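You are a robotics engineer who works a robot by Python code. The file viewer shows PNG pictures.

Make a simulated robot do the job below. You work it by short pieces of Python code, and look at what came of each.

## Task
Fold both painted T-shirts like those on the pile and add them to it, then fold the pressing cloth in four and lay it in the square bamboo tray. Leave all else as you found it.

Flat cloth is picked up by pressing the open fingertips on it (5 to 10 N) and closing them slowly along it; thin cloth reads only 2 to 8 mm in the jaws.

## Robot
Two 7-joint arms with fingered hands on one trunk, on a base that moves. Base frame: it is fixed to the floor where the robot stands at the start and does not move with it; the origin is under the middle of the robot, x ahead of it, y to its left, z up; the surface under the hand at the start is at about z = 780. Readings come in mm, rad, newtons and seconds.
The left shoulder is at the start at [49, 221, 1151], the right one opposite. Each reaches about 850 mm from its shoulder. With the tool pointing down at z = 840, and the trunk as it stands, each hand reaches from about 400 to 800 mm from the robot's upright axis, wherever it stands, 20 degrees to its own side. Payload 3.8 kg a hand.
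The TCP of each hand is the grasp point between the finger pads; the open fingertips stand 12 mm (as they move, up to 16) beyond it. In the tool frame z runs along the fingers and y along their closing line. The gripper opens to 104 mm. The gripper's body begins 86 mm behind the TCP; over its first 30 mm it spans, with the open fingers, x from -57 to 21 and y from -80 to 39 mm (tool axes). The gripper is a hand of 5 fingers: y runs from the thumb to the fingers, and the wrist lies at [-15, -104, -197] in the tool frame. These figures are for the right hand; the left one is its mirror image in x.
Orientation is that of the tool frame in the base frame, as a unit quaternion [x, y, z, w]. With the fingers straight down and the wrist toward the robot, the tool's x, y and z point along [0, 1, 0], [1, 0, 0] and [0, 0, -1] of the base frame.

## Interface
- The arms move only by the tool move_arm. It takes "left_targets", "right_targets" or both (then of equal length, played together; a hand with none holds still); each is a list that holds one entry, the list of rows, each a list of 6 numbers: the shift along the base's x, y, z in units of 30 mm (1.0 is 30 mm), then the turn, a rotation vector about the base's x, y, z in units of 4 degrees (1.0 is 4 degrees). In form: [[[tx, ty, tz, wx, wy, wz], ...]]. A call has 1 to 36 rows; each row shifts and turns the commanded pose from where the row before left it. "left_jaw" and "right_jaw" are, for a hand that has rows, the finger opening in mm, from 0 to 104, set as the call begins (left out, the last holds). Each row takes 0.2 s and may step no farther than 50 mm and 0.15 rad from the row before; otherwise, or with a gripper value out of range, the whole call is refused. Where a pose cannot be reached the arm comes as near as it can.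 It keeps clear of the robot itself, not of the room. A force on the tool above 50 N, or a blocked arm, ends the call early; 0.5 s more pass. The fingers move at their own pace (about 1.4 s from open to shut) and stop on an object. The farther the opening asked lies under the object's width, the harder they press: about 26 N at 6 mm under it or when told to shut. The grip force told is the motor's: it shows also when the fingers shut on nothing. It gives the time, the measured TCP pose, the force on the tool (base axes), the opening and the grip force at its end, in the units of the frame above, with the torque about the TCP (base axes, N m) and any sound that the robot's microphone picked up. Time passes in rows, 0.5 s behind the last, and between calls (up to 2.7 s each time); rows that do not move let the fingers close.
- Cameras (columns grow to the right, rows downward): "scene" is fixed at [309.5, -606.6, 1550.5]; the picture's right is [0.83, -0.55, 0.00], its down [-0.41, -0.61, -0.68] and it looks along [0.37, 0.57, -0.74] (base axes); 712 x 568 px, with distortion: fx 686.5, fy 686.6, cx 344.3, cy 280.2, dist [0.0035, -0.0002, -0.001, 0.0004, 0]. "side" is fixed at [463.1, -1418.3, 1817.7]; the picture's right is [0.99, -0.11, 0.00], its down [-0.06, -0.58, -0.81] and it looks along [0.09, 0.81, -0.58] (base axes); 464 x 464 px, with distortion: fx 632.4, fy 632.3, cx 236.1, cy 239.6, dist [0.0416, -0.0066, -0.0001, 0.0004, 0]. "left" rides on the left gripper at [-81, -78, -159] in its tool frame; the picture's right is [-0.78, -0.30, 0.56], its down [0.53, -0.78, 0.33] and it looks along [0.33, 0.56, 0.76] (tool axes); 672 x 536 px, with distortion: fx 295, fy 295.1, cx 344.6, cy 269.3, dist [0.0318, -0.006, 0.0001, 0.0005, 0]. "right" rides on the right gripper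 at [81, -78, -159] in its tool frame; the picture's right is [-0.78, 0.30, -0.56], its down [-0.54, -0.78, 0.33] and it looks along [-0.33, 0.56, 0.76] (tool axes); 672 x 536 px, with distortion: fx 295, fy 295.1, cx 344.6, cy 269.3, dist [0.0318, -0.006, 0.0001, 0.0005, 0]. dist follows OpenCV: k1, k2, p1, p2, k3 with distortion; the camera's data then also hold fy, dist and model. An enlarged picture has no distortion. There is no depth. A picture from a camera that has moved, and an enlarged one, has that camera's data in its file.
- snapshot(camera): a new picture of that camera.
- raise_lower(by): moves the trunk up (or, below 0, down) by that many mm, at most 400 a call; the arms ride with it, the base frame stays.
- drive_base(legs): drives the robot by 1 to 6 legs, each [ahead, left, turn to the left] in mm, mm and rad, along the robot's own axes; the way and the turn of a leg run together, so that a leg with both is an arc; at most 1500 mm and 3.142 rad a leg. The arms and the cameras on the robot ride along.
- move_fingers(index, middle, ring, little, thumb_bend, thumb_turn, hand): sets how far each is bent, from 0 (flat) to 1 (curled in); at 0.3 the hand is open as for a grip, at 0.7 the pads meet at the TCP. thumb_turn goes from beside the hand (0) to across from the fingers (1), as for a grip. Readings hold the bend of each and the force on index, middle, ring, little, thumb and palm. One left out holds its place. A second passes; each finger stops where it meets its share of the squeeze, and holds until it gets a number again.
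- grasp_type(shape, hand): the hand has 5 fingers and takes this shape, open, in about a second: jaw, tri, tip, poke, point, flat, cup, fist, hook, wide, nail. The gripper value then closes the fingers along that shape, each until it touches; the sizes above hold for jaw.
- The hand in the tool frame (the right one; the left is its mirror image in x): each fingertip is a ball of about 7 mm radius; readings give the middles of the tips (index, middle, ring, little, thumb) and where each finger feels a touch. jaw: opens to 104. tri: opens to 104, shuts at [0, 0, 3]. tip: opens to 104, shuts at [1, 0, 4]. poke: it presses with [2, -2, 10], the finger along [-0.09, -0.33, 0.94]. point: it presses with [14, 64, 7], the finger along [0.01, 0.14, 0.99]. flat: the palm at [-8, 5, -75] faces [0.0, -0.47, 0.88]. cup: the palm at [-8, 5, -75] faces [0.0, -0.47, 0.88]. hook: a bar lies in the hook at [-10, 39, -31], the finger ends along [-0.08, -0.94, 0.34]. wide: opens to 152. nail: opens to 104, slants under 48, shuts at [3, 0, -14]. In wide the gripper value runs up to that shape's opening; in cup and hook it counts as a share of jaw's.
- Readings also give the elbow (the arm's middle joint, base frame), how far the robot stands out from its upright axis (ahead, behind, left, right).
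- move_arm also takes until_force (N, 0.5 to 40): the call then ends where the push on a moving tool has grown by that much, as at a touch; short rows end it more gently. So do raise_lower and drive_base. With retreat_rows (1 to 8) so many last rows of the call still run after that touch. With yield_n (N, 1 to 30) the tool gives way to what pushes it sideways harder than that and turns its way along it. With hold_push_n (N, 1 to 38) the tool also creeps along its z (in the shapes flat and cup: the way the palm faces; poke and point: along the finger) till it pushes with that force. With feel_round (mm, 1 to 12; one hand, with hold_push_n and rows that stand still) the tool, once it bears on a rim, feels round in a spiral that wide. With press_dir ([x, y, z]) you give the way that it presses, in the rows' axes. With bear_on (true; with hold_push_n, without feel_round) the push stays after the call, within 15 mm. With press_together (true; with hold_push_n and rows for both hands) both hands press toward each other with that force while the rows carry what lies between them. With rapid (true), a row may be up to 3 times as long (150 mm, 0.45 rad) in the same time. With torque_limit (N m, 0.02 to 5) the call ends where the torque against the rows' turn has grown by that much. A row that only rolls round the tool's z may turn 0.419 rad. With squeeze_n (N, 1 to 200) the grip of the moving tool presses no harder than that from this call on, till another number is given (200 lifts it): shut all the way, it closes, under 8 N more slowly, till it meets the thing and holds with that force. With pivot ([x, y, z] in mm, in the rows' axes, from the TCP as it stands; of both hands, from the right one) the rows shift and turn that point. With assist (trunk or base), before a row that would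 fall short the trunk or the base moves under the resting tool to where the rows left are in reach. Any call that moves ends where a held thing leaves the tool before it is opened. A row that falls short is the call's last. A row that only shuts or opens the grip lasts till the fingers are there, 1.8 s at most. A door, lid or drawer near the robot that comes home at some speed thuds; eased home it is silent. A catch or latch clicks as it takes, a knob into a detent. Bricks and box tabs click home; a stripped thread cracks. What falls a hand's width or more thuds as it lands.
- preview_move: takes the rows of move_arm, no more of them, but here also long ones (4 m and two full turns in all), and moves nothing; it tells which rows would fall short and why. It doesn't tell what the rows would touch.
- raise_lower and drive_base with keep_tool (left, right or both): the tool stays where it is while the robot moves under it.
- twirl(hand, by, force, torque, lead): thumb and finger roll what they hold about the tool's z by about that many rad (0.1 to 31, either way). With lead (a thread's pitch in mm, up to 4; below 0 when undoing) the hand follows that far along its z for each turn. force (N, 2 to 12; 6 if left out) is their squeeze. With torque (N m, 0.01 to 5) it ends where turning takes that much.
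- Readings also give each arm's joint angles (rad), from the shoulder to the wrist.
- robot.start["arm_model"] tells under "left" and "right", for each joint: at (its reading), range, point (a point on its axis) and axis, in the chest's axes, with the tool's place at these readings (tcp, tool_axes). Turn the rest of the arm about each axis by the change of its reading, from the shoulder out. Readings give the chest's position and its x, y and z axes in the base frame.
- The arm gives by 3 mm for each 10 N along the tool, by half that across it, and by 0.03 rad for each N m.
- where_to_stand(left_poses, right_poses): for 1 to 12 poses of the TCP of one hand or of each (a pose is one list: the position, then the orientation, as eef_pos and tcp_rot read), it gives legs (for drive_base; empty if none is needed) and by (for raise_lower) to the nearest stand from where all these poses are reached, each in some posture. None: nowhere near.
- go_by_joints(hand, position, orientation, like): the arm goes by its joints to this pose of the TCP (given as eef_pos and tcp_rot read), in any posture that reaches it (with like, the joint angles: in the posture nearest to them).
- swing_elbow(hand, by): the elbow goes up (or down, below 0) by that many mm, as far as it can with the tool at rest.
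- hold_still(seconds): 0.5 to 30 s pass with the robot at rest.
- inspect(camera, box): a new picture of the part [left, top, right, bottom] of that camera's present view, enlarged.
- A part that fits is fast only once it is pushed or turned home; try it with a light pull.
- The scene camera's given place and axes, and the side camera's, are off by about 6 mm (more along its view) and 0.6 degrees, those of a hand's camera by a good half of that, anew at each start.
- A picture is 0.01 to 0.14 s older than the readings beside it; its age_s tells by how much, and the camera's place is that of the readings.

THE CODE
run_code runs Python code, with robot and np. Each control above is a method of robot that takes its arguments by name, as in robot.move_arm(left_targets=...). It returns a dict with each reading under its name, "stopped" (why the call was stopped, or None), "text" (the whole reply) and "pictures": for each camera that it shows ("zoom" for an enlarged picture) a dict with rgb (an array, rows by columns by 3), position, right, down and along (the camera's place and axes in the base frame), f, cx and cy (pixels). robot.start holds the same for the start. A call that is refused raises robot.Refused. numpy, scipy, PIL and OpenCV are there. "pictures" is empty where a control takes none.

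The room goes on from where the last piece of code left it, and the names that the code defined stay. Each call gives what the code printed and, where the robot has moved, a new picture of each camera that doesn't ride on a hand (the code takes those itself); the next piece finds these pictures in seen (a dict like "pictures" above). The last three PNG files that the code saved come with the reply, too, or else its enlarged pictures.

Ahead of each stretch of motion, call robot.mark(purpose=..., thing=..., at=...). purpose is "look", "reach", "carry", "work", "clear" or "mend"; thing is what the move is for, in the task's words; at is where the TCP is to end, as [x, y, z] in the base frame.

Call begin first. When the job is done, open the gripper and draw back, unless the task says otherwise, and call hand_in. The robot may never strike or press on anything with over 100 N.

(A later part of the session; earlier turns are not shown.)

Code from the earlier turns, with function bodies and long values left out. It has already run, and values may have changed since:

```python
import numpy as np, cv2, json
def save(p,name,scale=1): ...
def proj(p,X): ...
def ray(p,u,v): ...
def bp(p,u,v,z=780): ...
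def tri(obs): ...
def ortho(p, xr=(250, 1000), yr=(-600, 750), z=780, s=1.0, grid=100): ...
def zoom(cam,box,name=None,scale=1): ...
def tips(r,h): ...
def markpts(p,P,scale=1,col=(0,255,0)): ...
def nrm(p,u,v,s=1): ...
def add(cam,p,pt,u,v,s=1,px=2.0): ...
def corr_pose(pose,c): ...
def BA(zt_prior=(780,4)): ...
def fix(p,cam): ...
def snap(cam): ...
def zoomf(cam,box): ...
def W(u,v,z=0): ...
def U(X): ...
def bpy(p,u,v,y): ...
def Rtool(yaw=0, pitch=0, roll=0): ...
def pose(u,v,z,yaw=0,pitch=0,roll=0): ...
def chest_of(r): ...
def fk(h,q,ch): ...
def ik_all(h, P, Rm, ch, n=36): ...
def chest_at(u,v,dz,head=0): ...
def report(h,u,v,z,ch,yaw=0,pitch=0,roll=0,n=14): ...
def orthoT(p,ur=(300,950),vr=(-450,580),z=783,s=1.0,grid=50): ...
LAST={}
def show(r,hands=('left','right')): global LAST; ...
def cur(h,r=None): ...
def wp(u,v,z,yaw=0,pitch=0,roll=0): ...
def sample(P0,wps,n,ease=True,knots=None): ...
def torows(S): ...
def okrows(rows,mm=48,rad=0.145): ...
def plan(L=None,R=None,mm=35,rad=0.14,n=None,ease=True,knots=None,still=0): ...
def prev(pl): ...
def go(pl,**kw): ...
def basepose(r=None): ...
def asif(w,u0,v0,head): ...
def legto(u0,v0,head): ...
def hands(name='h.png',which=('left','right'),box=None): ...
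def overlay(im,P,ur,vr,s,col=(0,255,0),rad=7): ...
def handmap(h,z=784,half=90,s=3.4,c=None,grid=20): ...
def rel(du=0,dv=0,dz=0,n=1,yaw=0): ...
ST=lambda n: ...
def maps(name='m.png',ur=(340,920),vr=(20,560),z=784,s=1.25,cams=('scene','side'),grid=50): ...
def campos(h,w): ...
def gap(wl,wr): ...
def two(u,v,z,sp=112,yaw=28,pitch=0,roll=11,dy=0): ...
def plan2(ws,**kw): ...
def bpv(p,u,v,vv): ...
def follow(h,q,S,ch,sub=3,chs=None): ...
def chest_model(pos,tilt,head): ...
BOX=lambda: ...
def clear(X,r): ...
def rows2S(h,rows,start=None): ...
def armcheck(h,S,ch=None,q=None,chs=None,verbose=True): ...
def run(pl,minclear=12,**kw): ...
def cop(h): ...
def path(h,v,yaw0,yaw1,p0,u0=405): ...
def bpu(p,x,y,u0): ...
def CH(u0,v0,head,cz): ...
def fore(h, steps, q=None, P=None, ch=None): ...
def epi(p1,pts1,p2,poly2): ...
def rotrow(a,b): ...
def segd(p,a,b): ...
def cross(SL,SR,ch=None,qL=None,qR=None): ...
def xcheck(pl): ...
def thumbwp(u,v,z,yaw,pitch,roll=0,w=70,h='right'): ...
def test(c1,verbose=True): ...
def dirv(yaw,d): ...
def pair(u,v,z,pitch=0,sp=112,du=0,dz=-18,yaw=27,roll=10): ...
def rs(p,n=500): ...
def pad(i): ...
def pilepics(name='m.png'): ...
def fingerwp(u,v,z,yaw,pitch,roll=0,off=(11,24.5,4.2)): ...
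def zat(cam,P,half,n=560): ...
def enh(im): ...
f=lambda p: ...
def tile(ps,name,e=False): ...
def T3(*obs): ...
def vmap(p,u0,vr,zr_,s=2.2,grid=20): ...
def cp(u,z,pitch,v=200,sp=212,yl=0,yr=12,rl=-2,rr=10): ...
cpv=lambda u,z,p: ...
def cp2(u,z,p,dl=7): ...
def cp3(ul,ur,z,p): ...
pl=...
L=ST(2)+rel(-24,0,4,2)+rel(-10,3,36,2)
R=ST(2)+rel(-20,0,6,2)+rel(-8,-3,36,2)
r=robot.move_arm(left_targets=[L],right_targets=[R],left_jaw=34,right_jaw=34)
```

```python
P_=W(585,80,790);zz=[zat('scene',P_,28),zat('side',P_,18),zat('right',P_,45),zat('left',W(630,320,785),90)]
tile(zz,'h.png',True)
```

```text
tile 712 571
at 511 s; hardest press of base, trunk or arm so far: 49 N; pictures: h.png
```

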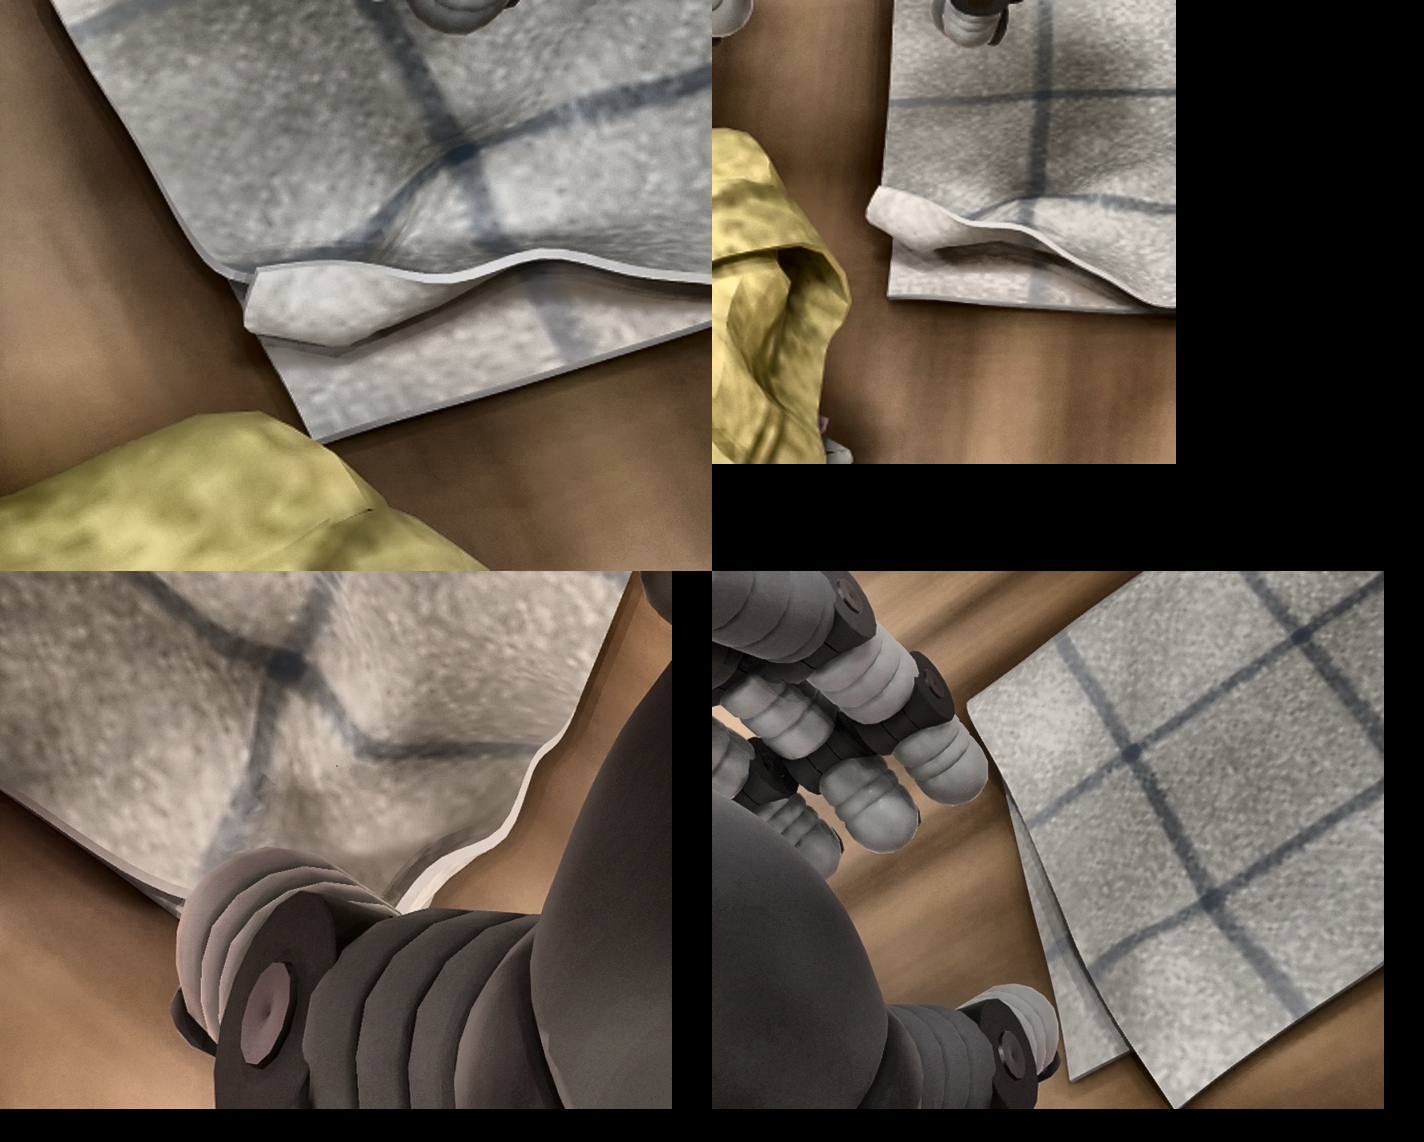

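```python
print(LAST['chest position'],U(LAST['chest position']))
c_now=(73.6,-26.4,3,1149)
print('LEFT yaw -88')
q,P=fore('left',[([wp(635,196,830,-88)],c_now),([wp(635,196,793,-88)],c_now),([wp(650,150,980,-80),wp(680,-150,980,-40),wp(620,-312,950,-15)],c_now),([wp(540,-312,915,0,5),wp(405,-312,825,0,25)],c_now)],ch=c_now)
for c1,c2 in[(c_now,(-20,-26,3,1149)),((73,40,10,1149),(-20,-26,0,1149)),((73,30,14,1149),(-20,30,0,1149))]:
    print('RIGHT',c1)
    q,P=fore('right',[([wp(638,196,830,92,0,-6)],c1),([wp(638,196,793,92,0,-6)],c1),([wp(650,150,980,80),wp(680,-150,980,40),wp(620,-312,950,5)],c2),([wp(540,-312,915,0,5),wp(405,-312,825,0,25)],c2)],ch=c_now)
```

```text
[78.5, -36.1, 1148.2] [  83.01560181  -23.9555809  1148.2       ]
LEFT yaw -88
    [635. 196. 830.] (73.6, -26.4, 3, 1149)   left min clearance (25, 'elbow', 'left wall', 1) end elbow [ 323.  361. 1020.] q [1.12, 0.63, -0.86, 1.13, 1.62, -1.45, -1.29] max err 0
    [635. 196. 793.] (73.6, -26.4, 3, 1149)   left min clearance (146, 'elbow', 'left wall', 1) end elbow [ 322.  354. 1008.] q [1.09, 0.6, -0.87, 1.07, 1.61, -1.4, -1.36] max err 0
    [ 620. -312.  950.] (73.6, -26.4, 3, 1149)   left min clearance (141, 'elbow', 'left wall', 2) end elbow [ 380.   74. 1149.] q [1.74, -0.38, -1.61, 0.93, 1.04, -1.15, 1.12] max err 29
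    [ 405. -312.  825.] (73.6, -26.4, 3, 1149)   left min clearance (172, 'elbow', 'pile', 3) end elbow [ 379.   74. 1116.] q [1.6, -0.38, -1.49, 1.55, 0.65, -1.8, 1.62] max err 159
RIGHT (73.6, -26.4, 3, 1149)
    [638. 196. 830.] (73.6, -26.4, 3, 1149)   right min clearance (69, 'wrist', 'pile', 1) end elbow [ 402. -133. 1086.] q [1.52, -0.24, -1.63, 0.55, 1.94, -0.9, -0.99] max err 0
    [638. 196. 793.] (73.6, -26.4, 3, 1149)   right min clearance (90, 'wrist', 'pile', 14) end elbow [ 385. -107. 1069.] q [1.44, -0.34, -1.61, 0.35, 1.96, -0.89, -1.12] max err 0
    [ 620. -312.  950.] (-20, -26, 3, 1149)   right min clearance (118, 'wrist', 'pile', 1) end elbow [ 220. -474. 1182.] q [2.01, 1.05, -1.95, 1.56, 1.38, -0.88, 0.58] max err 0
    [ 405. -312.  825.] (-20, -26, 3, 1149)   right min clearance (146, 'wrist', 'tray', 14) end elbow [  30. -536. 1121.] q [1.76, 1.74, -2.38, 2.43, -0.38, -0.8, 1.75] max err 0
RIGHT (73, 40, 10, 1149)
    [638. 196. 830.] (73, 40, 10, 1149)   right min clearance (69, 'wrist', 'pile', 1) end elbow [ 454. -170. 1110.] q [1.62, 0.28, -1.79, 1.15, 1.96, -0.74, -0.79] max err 0
    [638. 196. 793.] (73, 40, 10, 1149)   right min clearance (90, 'wrist', 'pile', 14) end elbow [ 450. -162. 1089.] q [1.55, 0.25, -1.79, 1.09, 1.95, -0.7, -0.84] max err 0
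    [ 620. -312.  950.] (-20, -26, 0, 1149)   right min clearance (118, 'wrist', 'pile', 1) end elbow [ 219. -463. 1207.] q [2.12, 0.92, -2.13, 1.5, 1.49, -0.79, 0.57] max err 0
    [ 405. -312.  825.] (-20, -26, 0, 1149)   right min clearance (146, 'wrist', 'tray', 14) end elbow [  33. -540. 1120.] q [1.9, 1.64, -2.49, 2.41, -0.35, -0.81, 1.76] max err 0
RIGHT (73, 30, 14, 1149)
    [638. 196. 830.] (73, 30, 14, 1149)   right min clearance (69, 'wrist', 'pile', 1) end elbow [ 469. -178. 1116.] q [1.65, 0.36, -1.82, 1.22, 1.94, -0.7, -0.73] max err 0
    [638. 196. 793.] (73, 30, 14, 1149)   right min clearance (90, 'wrist', 'pile', 14) end elbow [ 466. -170. 1096.] q [1.58, 0.33, -1.82, 1.16, 1.94, -0.66, -0.78] max err 0
    [ 620. -312.  950.] (-20, 30, 0, 1149)   right min clearance (118, 'wrist', 'pile', 1) end elbow [ 203. -423. 1195.] q [2.09, 1.0, -2.09, 1.43, 1.57, -0.79, 0.38] max err 0
    [ 405. -312.  825.] (-20, 30, 0, 1149)   right min clearance (146, 'wrist', 'tray', 14) end elbow [ -37. -472. 1093.] q [2.06, 1.91, -2.55, 2.33, -0.22, -0.54, 1.48] max err 0
at 511 s; hardest press of base, trunk or arm so far: 49 N; pictures: none, as the robot has not moved
```

```python
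pl=plan(R=[wp(600,150,858,52,6,0),wp(634,195,830,91,0.5,-7),wp(634,195.5,802,91,0.5,-7)],mm=30)
if xcheck(pl)>15:
    robot.mark(purpose='reach',thing='middle of the pressing cloth',at=list(W(634,195.5,793)))
    r=run(pl,right_jaw=32);print(U(tips(LAST,'right')).round())
    a=handmap('right',z=784,half=100,s=3);b=overlay(orthoT(snap('left'),(534,734),(95,295),784,3,20),U(tips(LAST,'right'))[[0,1,2,4]],(534,734),(95,295),3)[:a.shape[0],:a.shape[1]]
    save(np.hstack([a,b]),'m.png')
```

```text
cross [61, 61, 60, 60, 61, 62, 65, 69, 74, 68, 61, 58, 58, 58, 59]
rows 15 | every row is in reach
   right min clearance (72, 'wrist', 'pile', 1) end elbow [ 397. -137. 1066.] q [1.44, -0.21, -1.56, 0.58, 1.81, -0.85, -0.97] max err 0
t 514.2 stopped None
right uvz [634.5 195.8 801.2] yaw 90.8 zaxis [ 0.12  0.01 -0.99] F [ 0.8  0.  -1. ] w 32.0 gf 0.0 ff [0.0, 0.0, 0.0, 0.1, 0.0, 0.0]
   elbow [ 394. -135. 1068.] q [1.43, -0.24, -1.53, 0.54, 1.79, -0.86, -0.98] tips [[6.1, 23.0, 3.9], [-11.2, 22.8, 3.9], [-26.8, 24.3, 0.2], [-42.9, 25.4, -11.6], [-0.1, -22.6, 2.4]]
[[629. 219. 797.]
 [646. 219. 799.]
 [661. 220. 804.]
 [675. 222. 818.]
 [635. 173. 799.]]
at 514 s; hardest press of base, trunk or arm so far: 49 N; pictures: scene, side, m.png
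```

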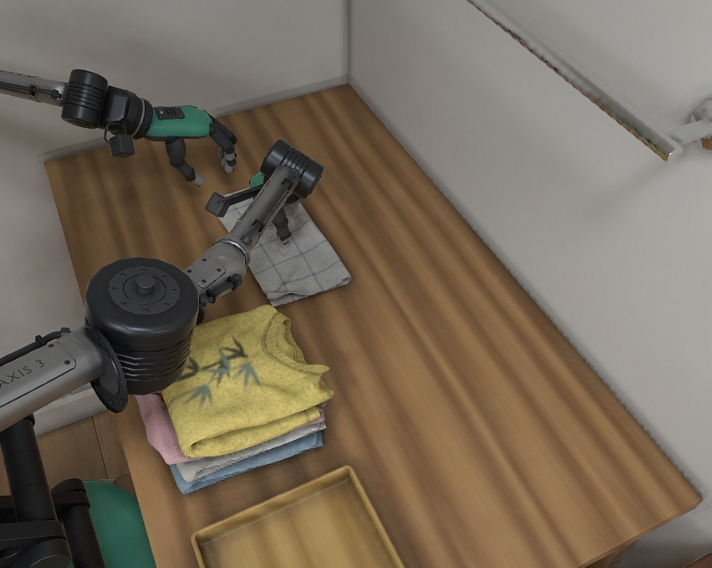

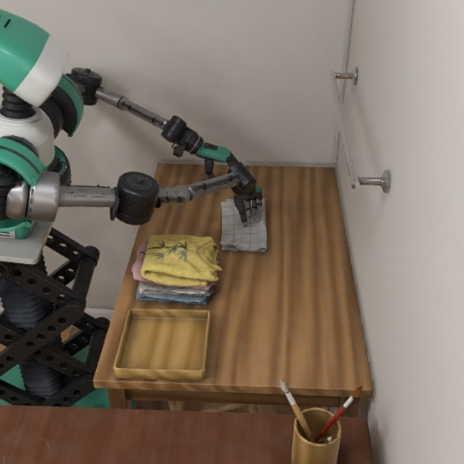

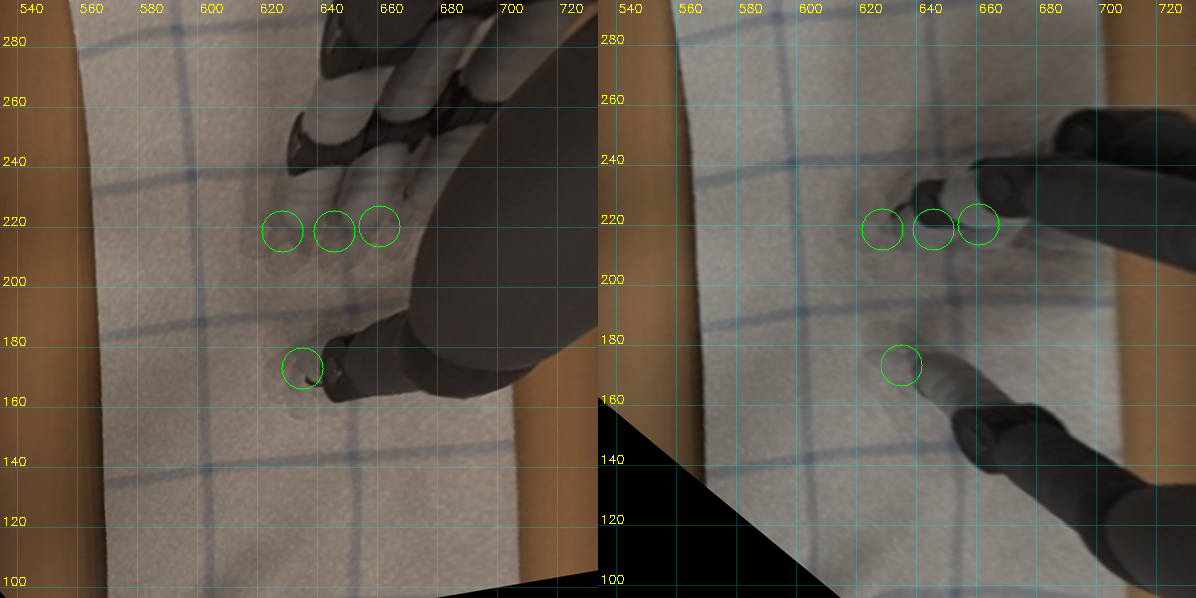

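```python
r=robot.move_arm(right_targets=[rel(0,0,-3,1)+ST(4)],hold_push_n=7.5);show(r,['right']);print(cop('right'))
```

```text
t 515.3 stopped None
right uvz [635.2 197.6 793.8] yaw 90.7 zaxis [ 0.12  0.01 -0.99] F [-1.  -1.2  7.8] w 32.4 gf 0.0 ff [0.0, 0.0, 0.1, 0.1, 0.0, 0.0]
   elbow [ 389. -123. 1063.] q [1.41, -0.28, -1.51, 0.46, 1.8, -0.86, -1.03] tips [[5.9, 22.2, 4.0], [-11.2, 22.8, 3.9], [-26.8, 24.3, 0.2], [-42.9, 25.4, -11.6], [0.5, -23.9, 3.0]]
[ 4.8  1.  11.5]
at 515 s; hardest press of base, trunk or arm so far: 49 N; pictures: scene, side
```

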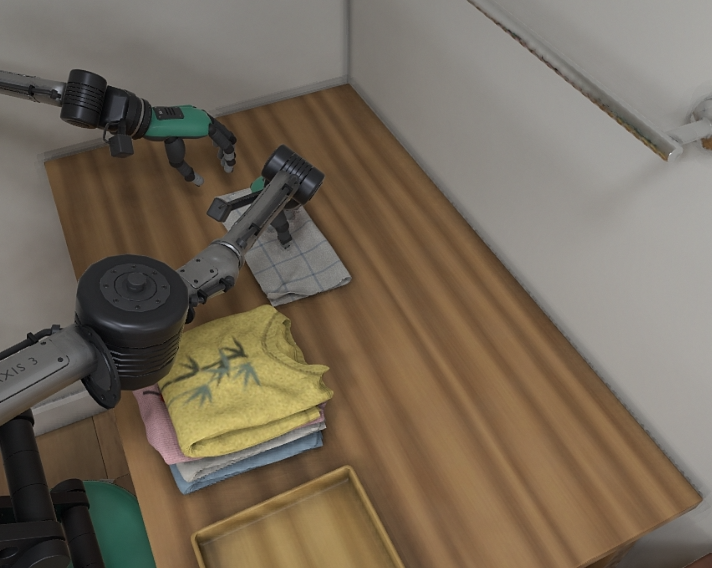

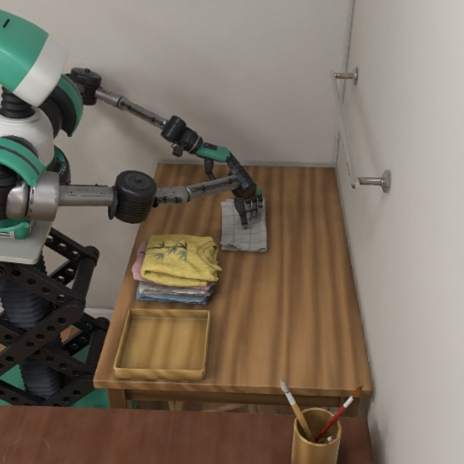

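```python
r=robot.move_arm(right_targets=[ST(7)],right_jaw=0,squeeze_n=15,hold_push_n=6.5);show(r,['right'])
P_=cur('right')[0];tile([zat('right',P_,130),zat('left',P_,130),zoomf('scene',[200,150,380,320]),zoomf('side',[205,180,285,260])],'h.png')
```

```text
t 517.3 stopped None
right uvz [634.8 196.6 794. ] yaw 90.7 zaxis [ 0.12  0.01 -0.99] F [0.2 0.8 6.3] w 0.0 gf 15.2 ff [0.1, 0.0, 0.0, 0.0, 0.0, 0.0]
   elbow [ 386. -122. 1064.] q [1.41, -0.27, -1.52, 0.48, 1.79, -0.86, -1.02] tips [[6.9, 4.6, 4.1], [-11.9, 4.1, 4.6], [-27.3, -0.6, -0.2], [-43.9, 1.8, -12.7], [-0.2, -7.6, 2.4]]
tile 712 571
at 517 s; hardest press of base, trunk or arm so far: 49 N; pictures: scene, side, h.png
```

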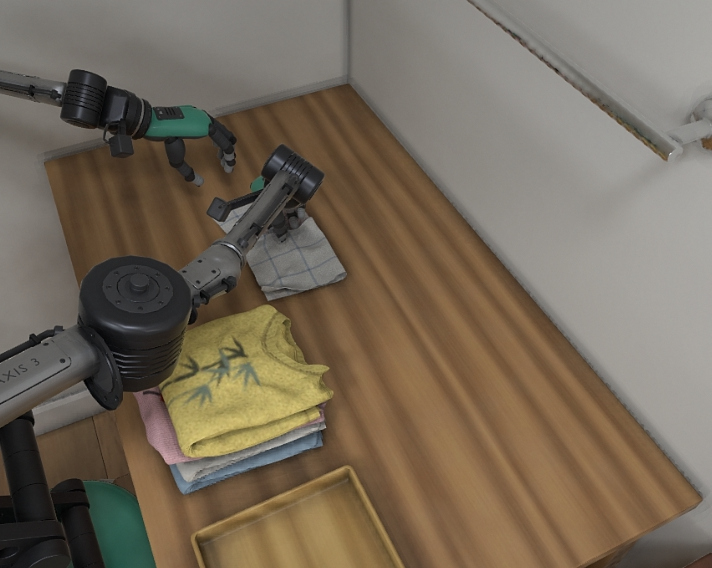

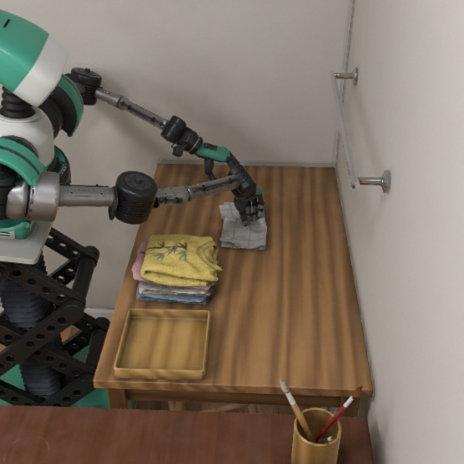

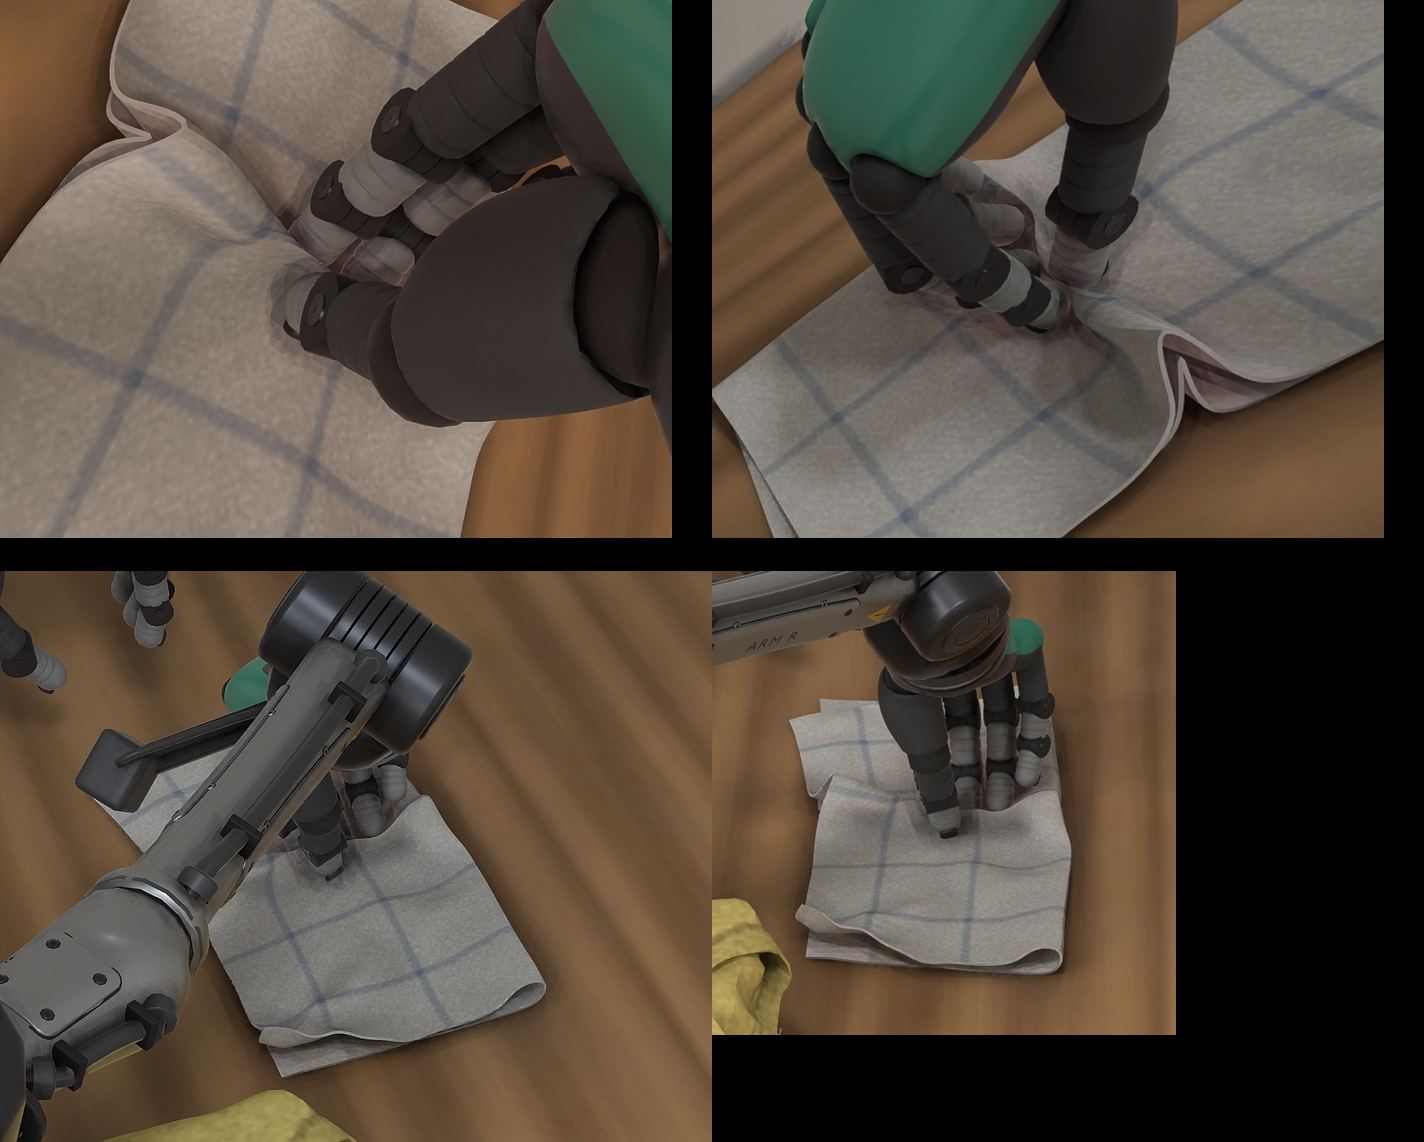

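```python
robot.mark(purpose='work',thing='pressing cloth, second fold',at=list(W(640,180,945)))
pl=plan(R=[wp(635,196,850,91,0.5,-7),wp(637,188,910,90,0.5,-6),wp(640,175,945,88,0.5,-5)],mm=22)
if xcheck(pl)>15:
    r=run(pl)
    P_=cur('right')[0]-[0,0,70];tile([zat('right',P_,130),zat('left',P_,130),zat('scene',P_,90),zat('side',P_,45)],'h.png')
```

```text
cross [59, 58, 57, 53, 55, 63, 68, 75, 84, 91]
rows 10 | every row is in reach
   right min clearance (93, 'wrist', 'pile', 1) end elbow [ 418. -180. 1133.] q [1.67, -0.06, -1.48, 0.83, 1.81, -1.03, -0.71] max err 0
t 519.7 stopped None
right uvz [640.  174.4 940.5] yaw 88.3 zaxis [ 0.09 -0.   -1.  ] F [0.2 0.6 0.3] w 0.0 gf 14.9 ff [0.1, 0.1, 0.0, 0.1, 0.1, 0.1]
   elbow [ 420. -183. 1128.] q [1.66, -0.06, -1.48, 0.84, 1.79, -1.03, -0.7] tips [[7.3, 4.9, 4.9], [-11.9, 4.1, 4.6], [-26.7, -0.8, 0.5], [-43.9, 1.8, -12.7], [-0.2, -9.4, 2.9]]
tile 712 571
at 521 s; hardest press of base, trunk or arm so far: 49 N; pictures: scene, side, h.png
```

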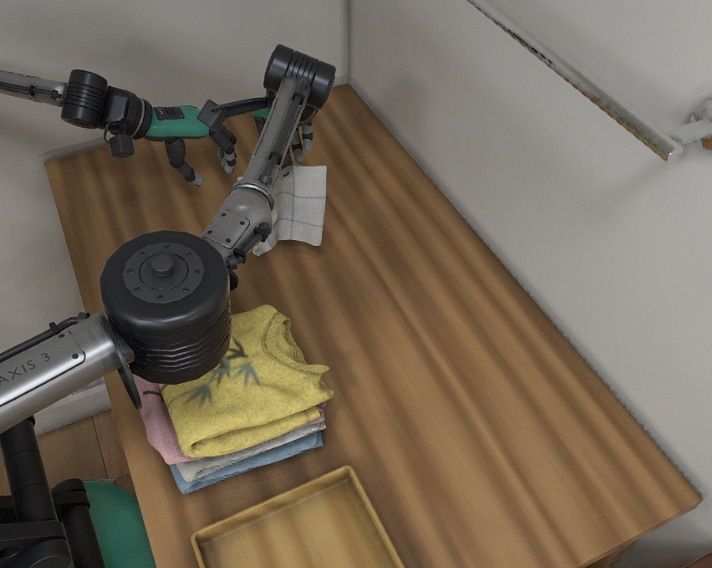

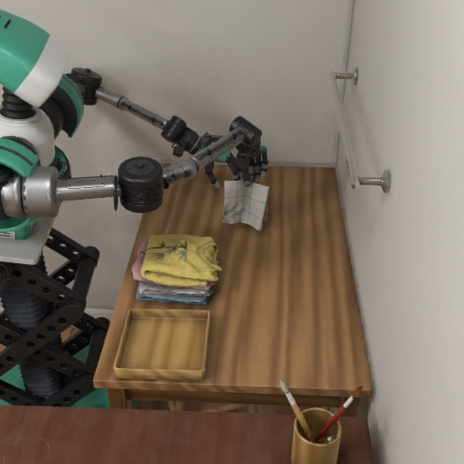

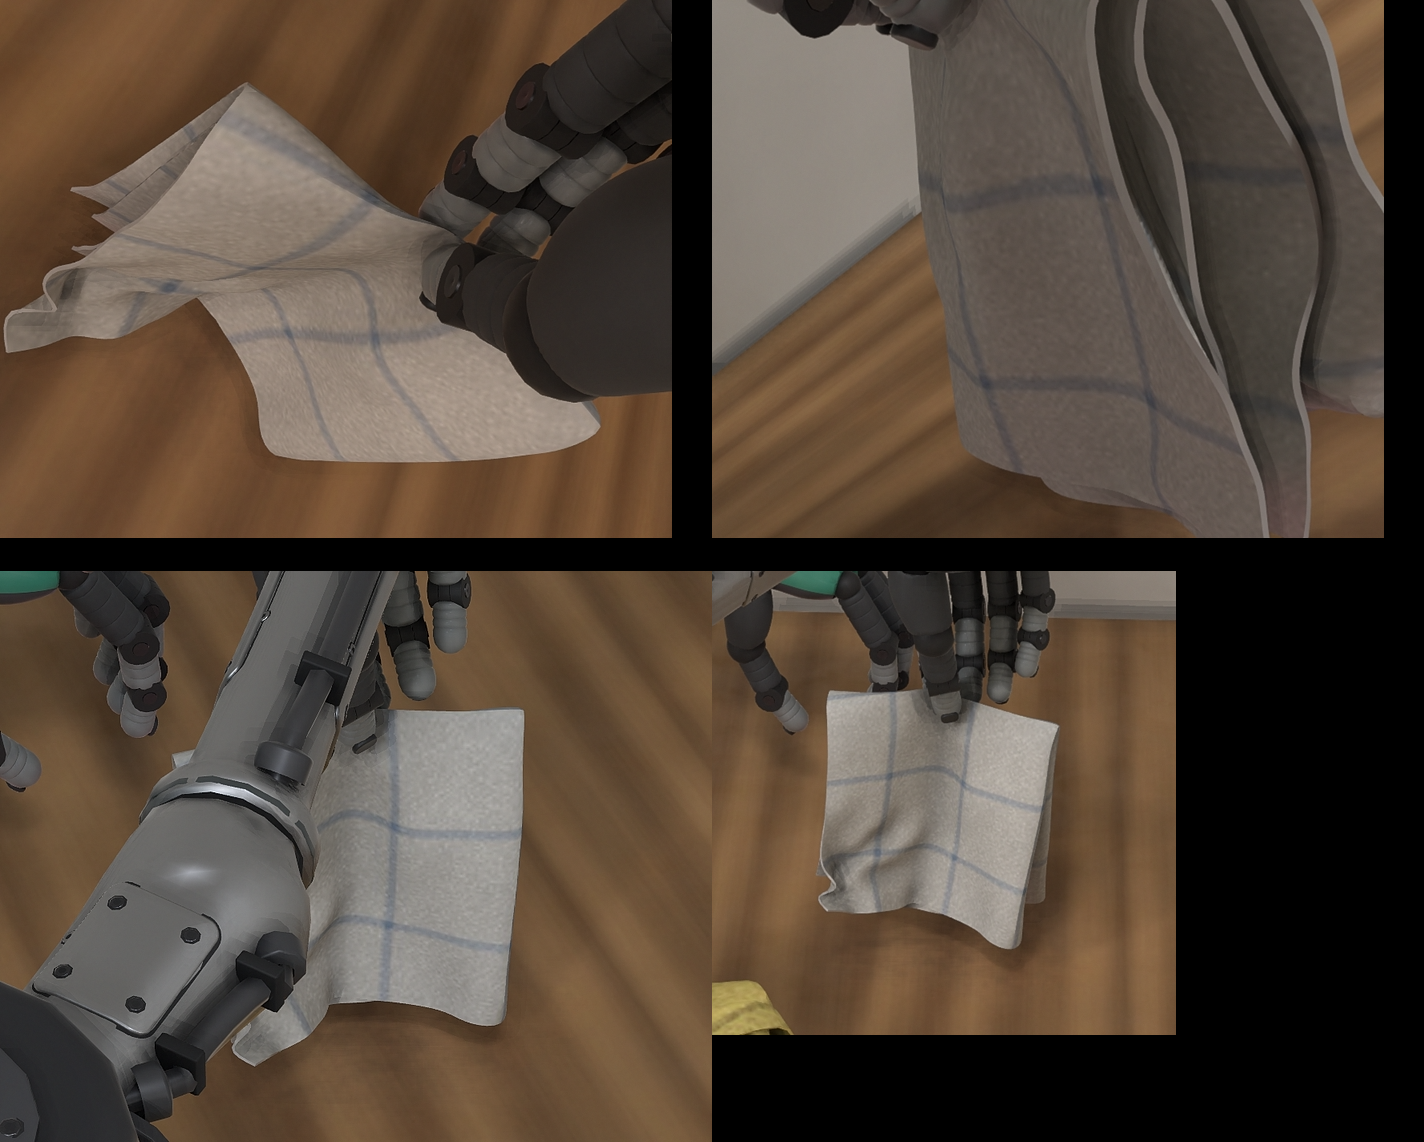

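```python
zs=zoomf('scene',[180,440,440,568]);zd=zoomf('side',[105,295,225,390])
im=np.hstack([orthoT(zs,(350,590),(-430,-190),815,2.6,20),orthoT(zd,(350,590),(-430,-190),815,2.6,20)]);save(im,'m.png')
P_=cur('right')[0]-[0,0,70];a=zat('scene',P_,90);b=zat('side',P_,45);c=zat('right',P_,130)
tile([zs,zd,a,b],'h.png')
```

```text
tile 712 571
at 521 s; hardest press of base, trunk or arm so far: 49 N; pictures: m.png, h.png
```

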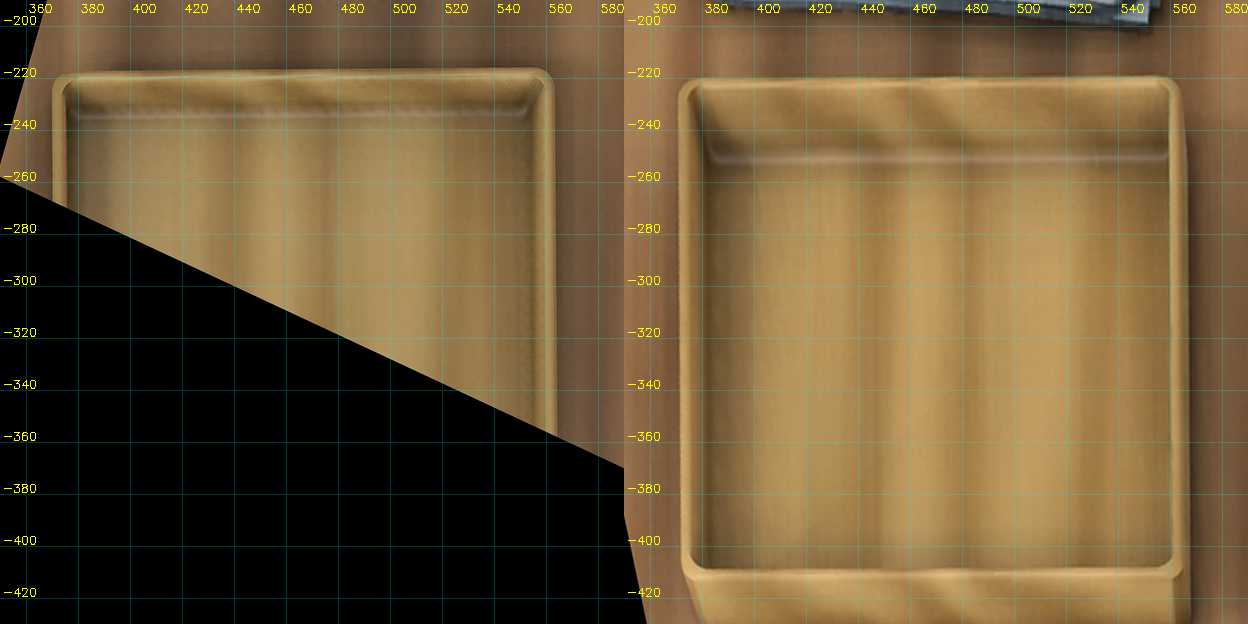

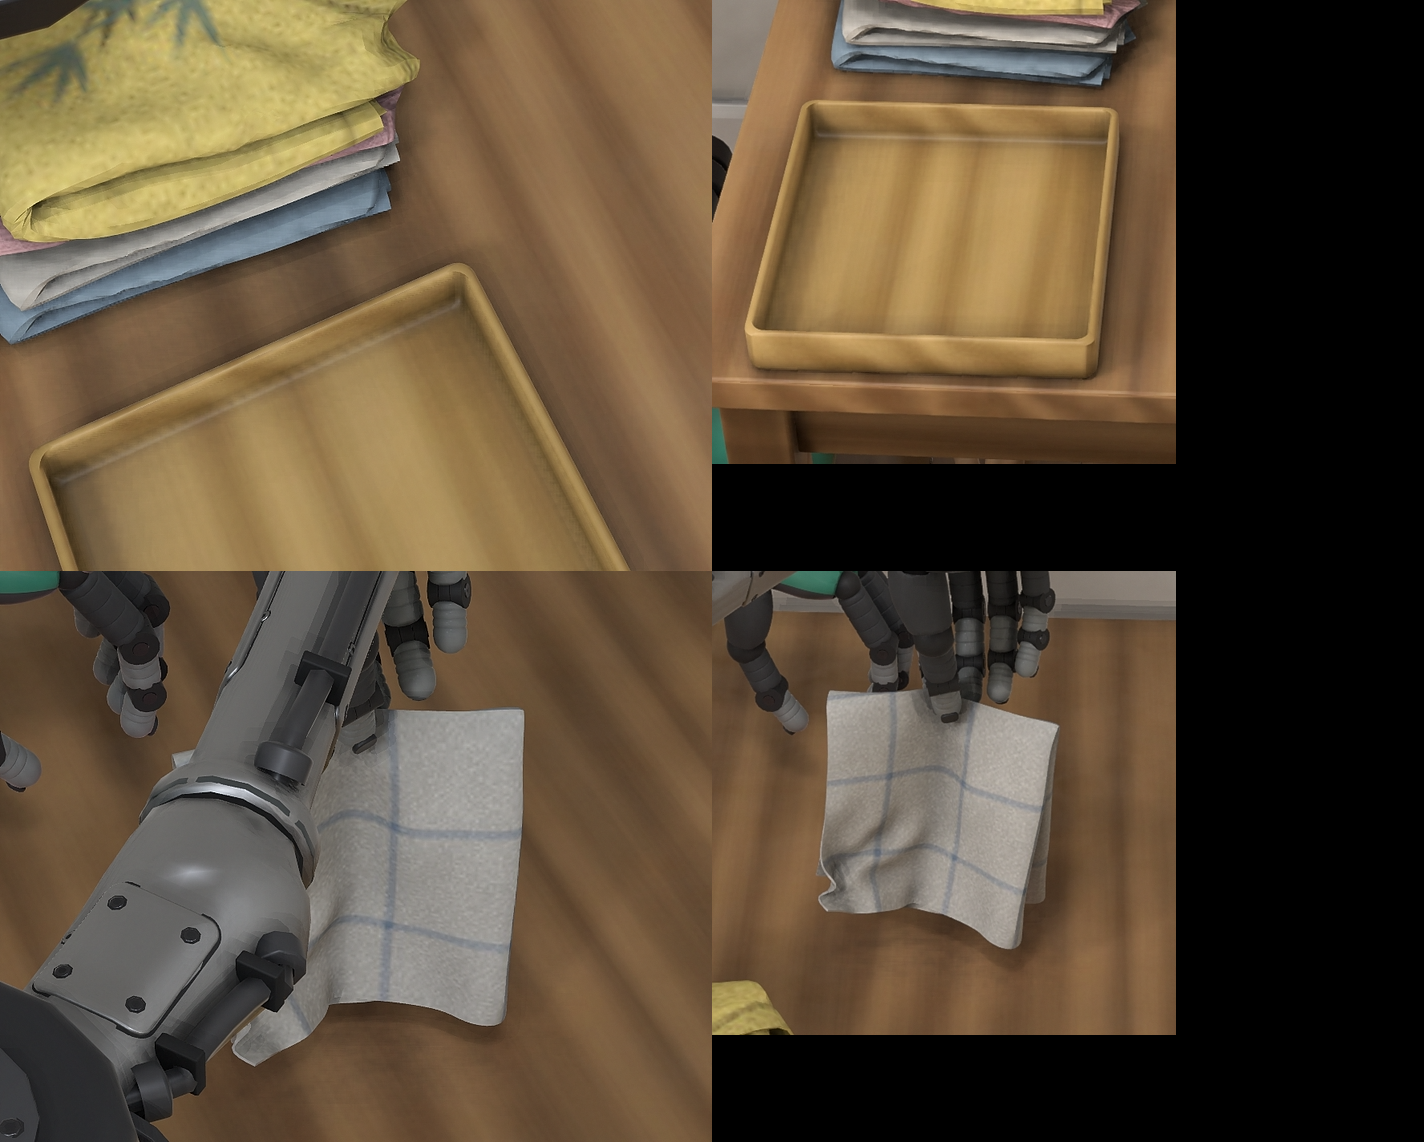

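```python
c2=(-45,-26,0,1149)
carry=[wp(680,80,945,68,2,-4),wp(715,-80,945,40,3,-3),wp(745,-240,938,12,3,-3),wp(752,-280,932,3,3,-3)]
lay=[wp(560,-314,915,0,3,-2),wp(500,-314,895,0,6,-2),wp(455,-314,868,0,10,-1),wp(425,-314,838,0,14,0),wp(406,-314,814,0,16,0)]
q,P=fore('right',[(carry,c_now),([wp(620,-314,932,0,3,-3)],c2),(lay,c2)],ch=c_now)
pl=plan(R=carry,mm=30);xcheck(pl);prev(pl)
```

```text
[ 752. -280.  932.] (73.6, -26.4, 3, 1149)   right min clearance (156, 'wrist', 'rail', 3) end elbow [ 349. -446. 1154.] q [1.79, 0.91, -1.73, 1.45, 1.16, -0.92, 0.7] max err 0
    [ 620. -314.  932.] (-45, -26, 0, 1149)   right min clearance (183, 'wrist', 'cup', 1) end elbow [ 209. -459. 1154.] q [1.79, 0.91, -1.74, 1.45, 1.16, -0.92, 0.7] max err 0
    [ 406. -314.  814.] (-45, -26, 0, 1149)   right min clearance (142, 'wrist', 'tray', 14) end elbow [  44. -537. 1124.] q [1.5, 1.52, -1.96, 2.3, 0.05, -0.78, 1.55] max err 0
cross [101, 115, 133, 153, 176, 201, 223, 238, 254, 271, 288, 306, 323, 340, 356, 372, 387, 401, 412, 421, 429]
rows 21 | every row is in reach
at 521 s; hardest press of base, trunk or arm so far: 49 N; pictures: scene, side
```

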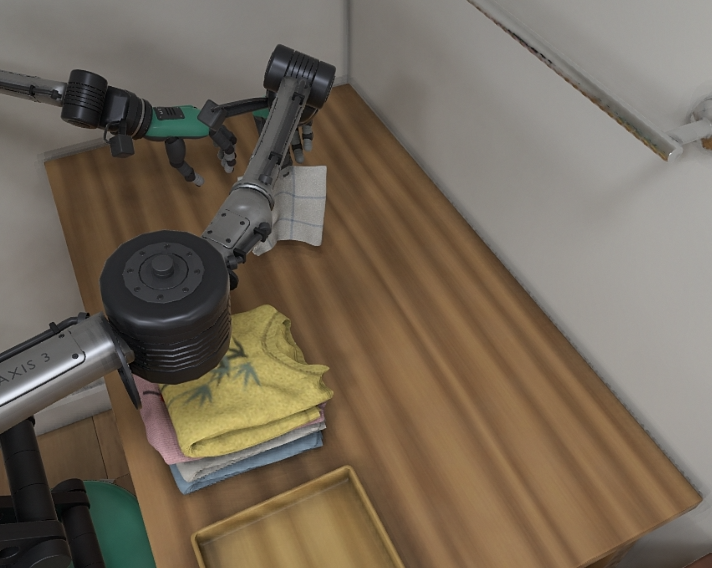

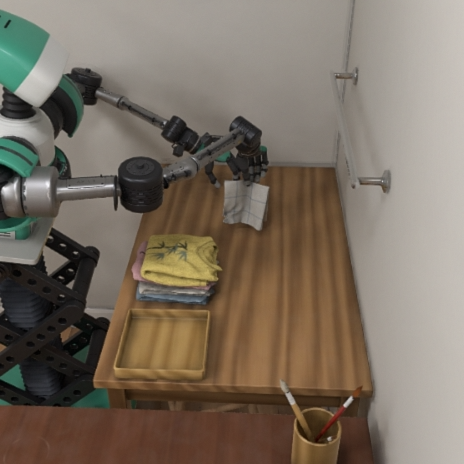

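```python
robot.mark(purpose='carry',thing='pressing cloth to the bamboo tray',at=list(W(406,-314,814)))
r=run(pl)
r=robot.drive_base(legs=[legto(-42,-28,0)]);show(r)
P_=cur('right')[0]-[0,0,70];a=zat('scene',P_,110);b=zat('side',P_,55);c=zat('right',P_,170)
tile([a,b,c],'h.png')
```

```text
rows 21 | every row is in reach
   right min clearance (156, 'wrist', 'rail', 4) end elbow [ 348. -444. 1154.] q [1.79, 0.91, -1.73, 1.44, 1.16, -0.92, 0.69] max err 0
t 526.0 stopped None
right uvz [ 752.7 -278.8  933.3] yaw 3.1 zaxis [ 0.06 -0.06 -1.  ] F [0.3 0.8 0.3] w 0.0 gf 14.6 ff [0.0, 0.0, 0.0, 0.0, 0.0, 0.1]
   elbow [ 347. -441. 1157.] q [1.8, 0.91, -1.75, 1.44, 1.16, -0.92, 0.7] tips [[7.3, 4.9, 4.9], [-11.9, 4.1, 4.6], [-26.7, -0.8, 0.5], [-43.9, 1.8, -12.7], [0.1, -6.9, 2.4]]
t 528.1 stopped None
left uvz [472.6 288.6 848.1] yaw -3.0 zaxis [ 0.25 -0.04 -0.97] F [ 0.4 -0.1 -0.2] w 35.2 gf 0.0 ff [0.1, 0.1, 0.1, 0.0, 0.0, 0.0]
   elbow [  42.  479. 1074.] q [0.31, 1.36, -0.48, 2.09, 0.56, -0.69, 0.93] tips [[-5.7, 24.8, 3.9], [10.2, 24.4, 3.0], [27.0, 25.0, 0.1], [43.2, 26.9, -12.5], [-0.4, -25.4, 3.2]]
right uvz [ 623.7 -312.   933.8] yaw 0.3 zaxis [ 0.05 -0.06 -1.  ] F [-0.5  1.  -1.2] w 0.0 gf 14.8 ff [0.0, 0.0, 0.0, 0.0, 0.0, 0.0]
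   elbow [ 211. -458. 1157.] q [1.8, 0.91, -1.75, 1.44, 1.16, -0.92, 0.7] tips [[7.3, 4.9, 4.9], [-11.9, 4.1, 4.6], [-26.7, -0.8, 0.5], [-43.9, 1.8, -12.7], [0.1, -6.9, 2.4]]
tile 712 571
at 530 s; hardest press of base, trunk or arm so far: 49 N; pictures: scene, side
```

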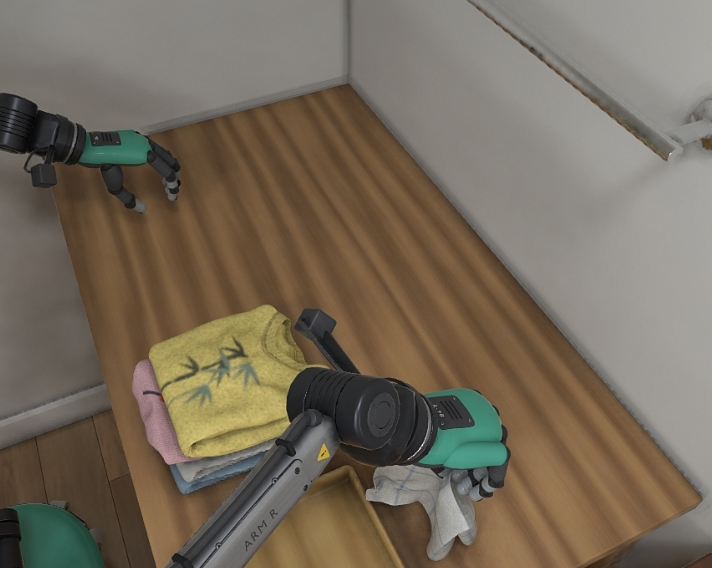

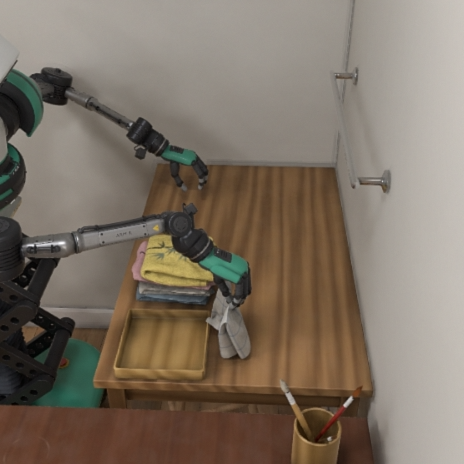

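```python
P_=cur('right')[0]-[0,0,70];a=zat('scene',P_,80);b=zat('side',P_,50);c=zat('right',P_,170)
def tile(ps,name,e=False):
    ims=[(enh(p['rgb']) if e else p['rgb']) for p in ps];Hm=max(i.shape[0] for i in ims);Wm=max(i.shape[1] for i in ims)
    def pad(i): o=np.zeros((Hm,Wm,3),np.uint8);o[:i.shape[0],:i.shape[1]]=i;return o
    ims=[pad(i) for i in ims]
    if len(ims)==3: ims.append(ims[0]*0)
    save(np.vstack([np.hstack(ims[:2]),np.hstack(ims[2:])]) if len(ims)==4 else np.hstack(ims),name);print('tile',Wm,Hm)
tile([a,b,c],'h.png')
```

```text
tile 712 571
at 530 s; hardest press of base, trunk or arm so far: 49 N; pictures: h.png
```

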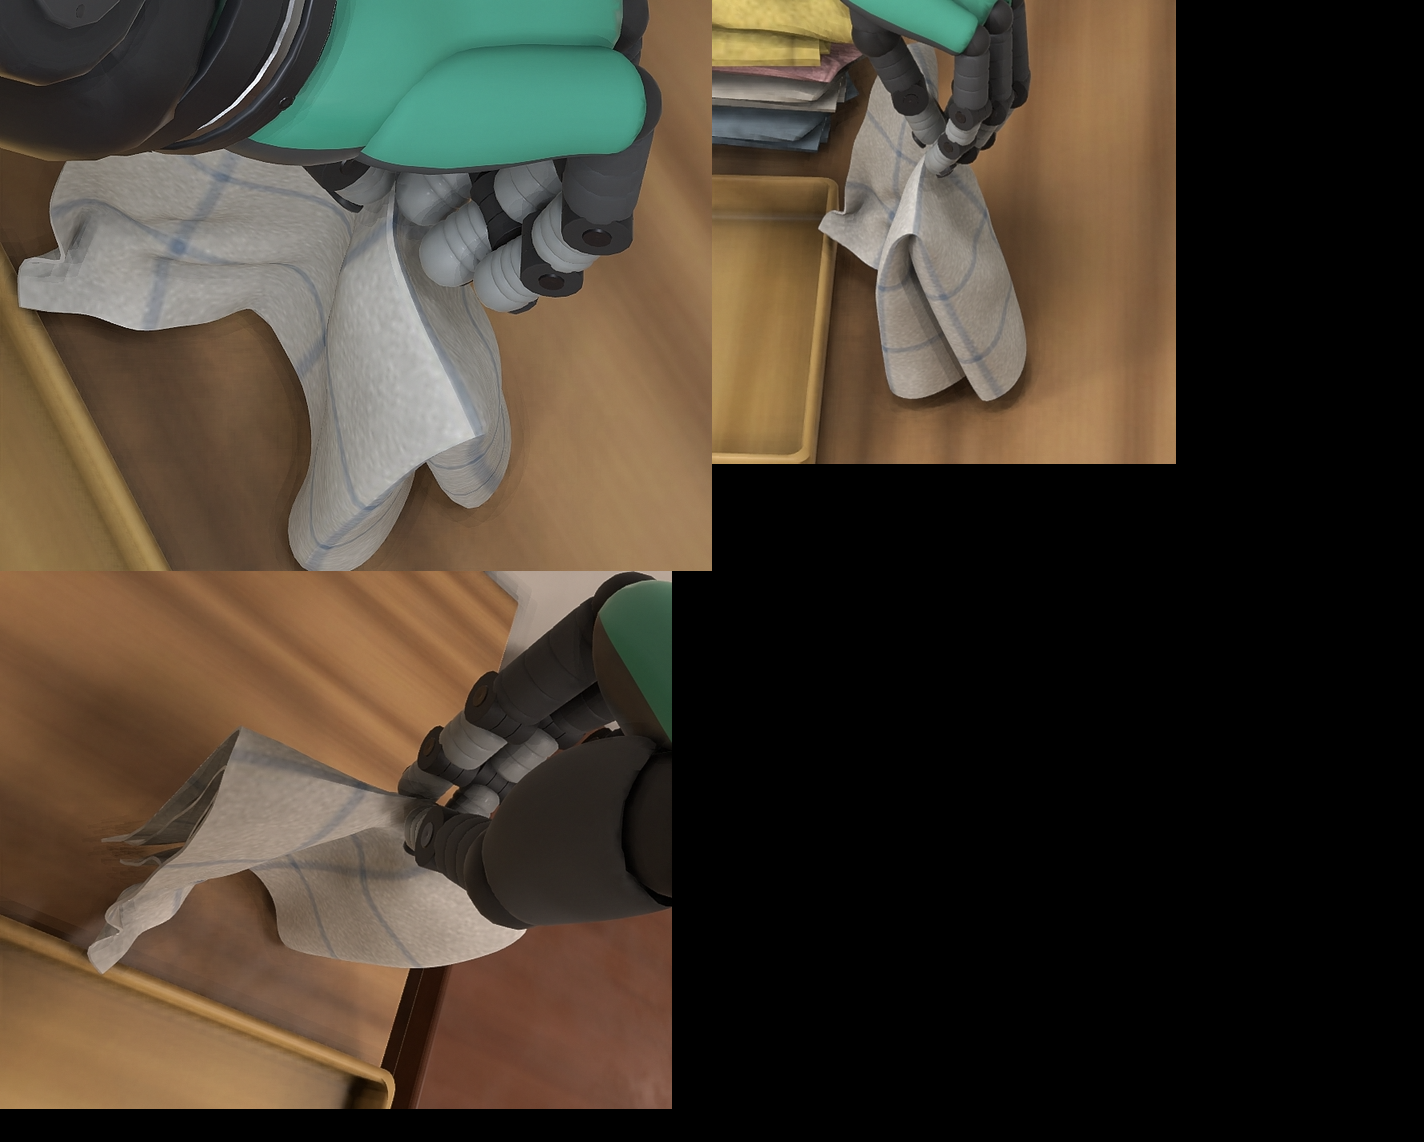

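```python
T3((a,20,303),(b,110,228),(c,102,401));T3((a,20,262),(b,112,212),(c,88,380));T3((a,482,437),(b,203,237),(c,527,358));T3((a,325,570),(b,195,399));T3((a,472,507),(b,275,400));T3((a,250,310),(c,245,299))
```

```text
[ 559. -267.  824.] [0.3 0.9 1. ]
[ 562. -259.  828.] [1.1 1.4 0.3]
[ 612. -371.  918.] [1.3 0.5 1.5]
[ 605. -344.  787.] [0.7 0.7]
[ 644. -348.  792.] [0.2 0.2]
[ 608. -294.  830.] [0.3 0.3]
at 530 s; hardest press of base, trunk or arm so far: 49 N; pictures: none, as the robot has not moved
```

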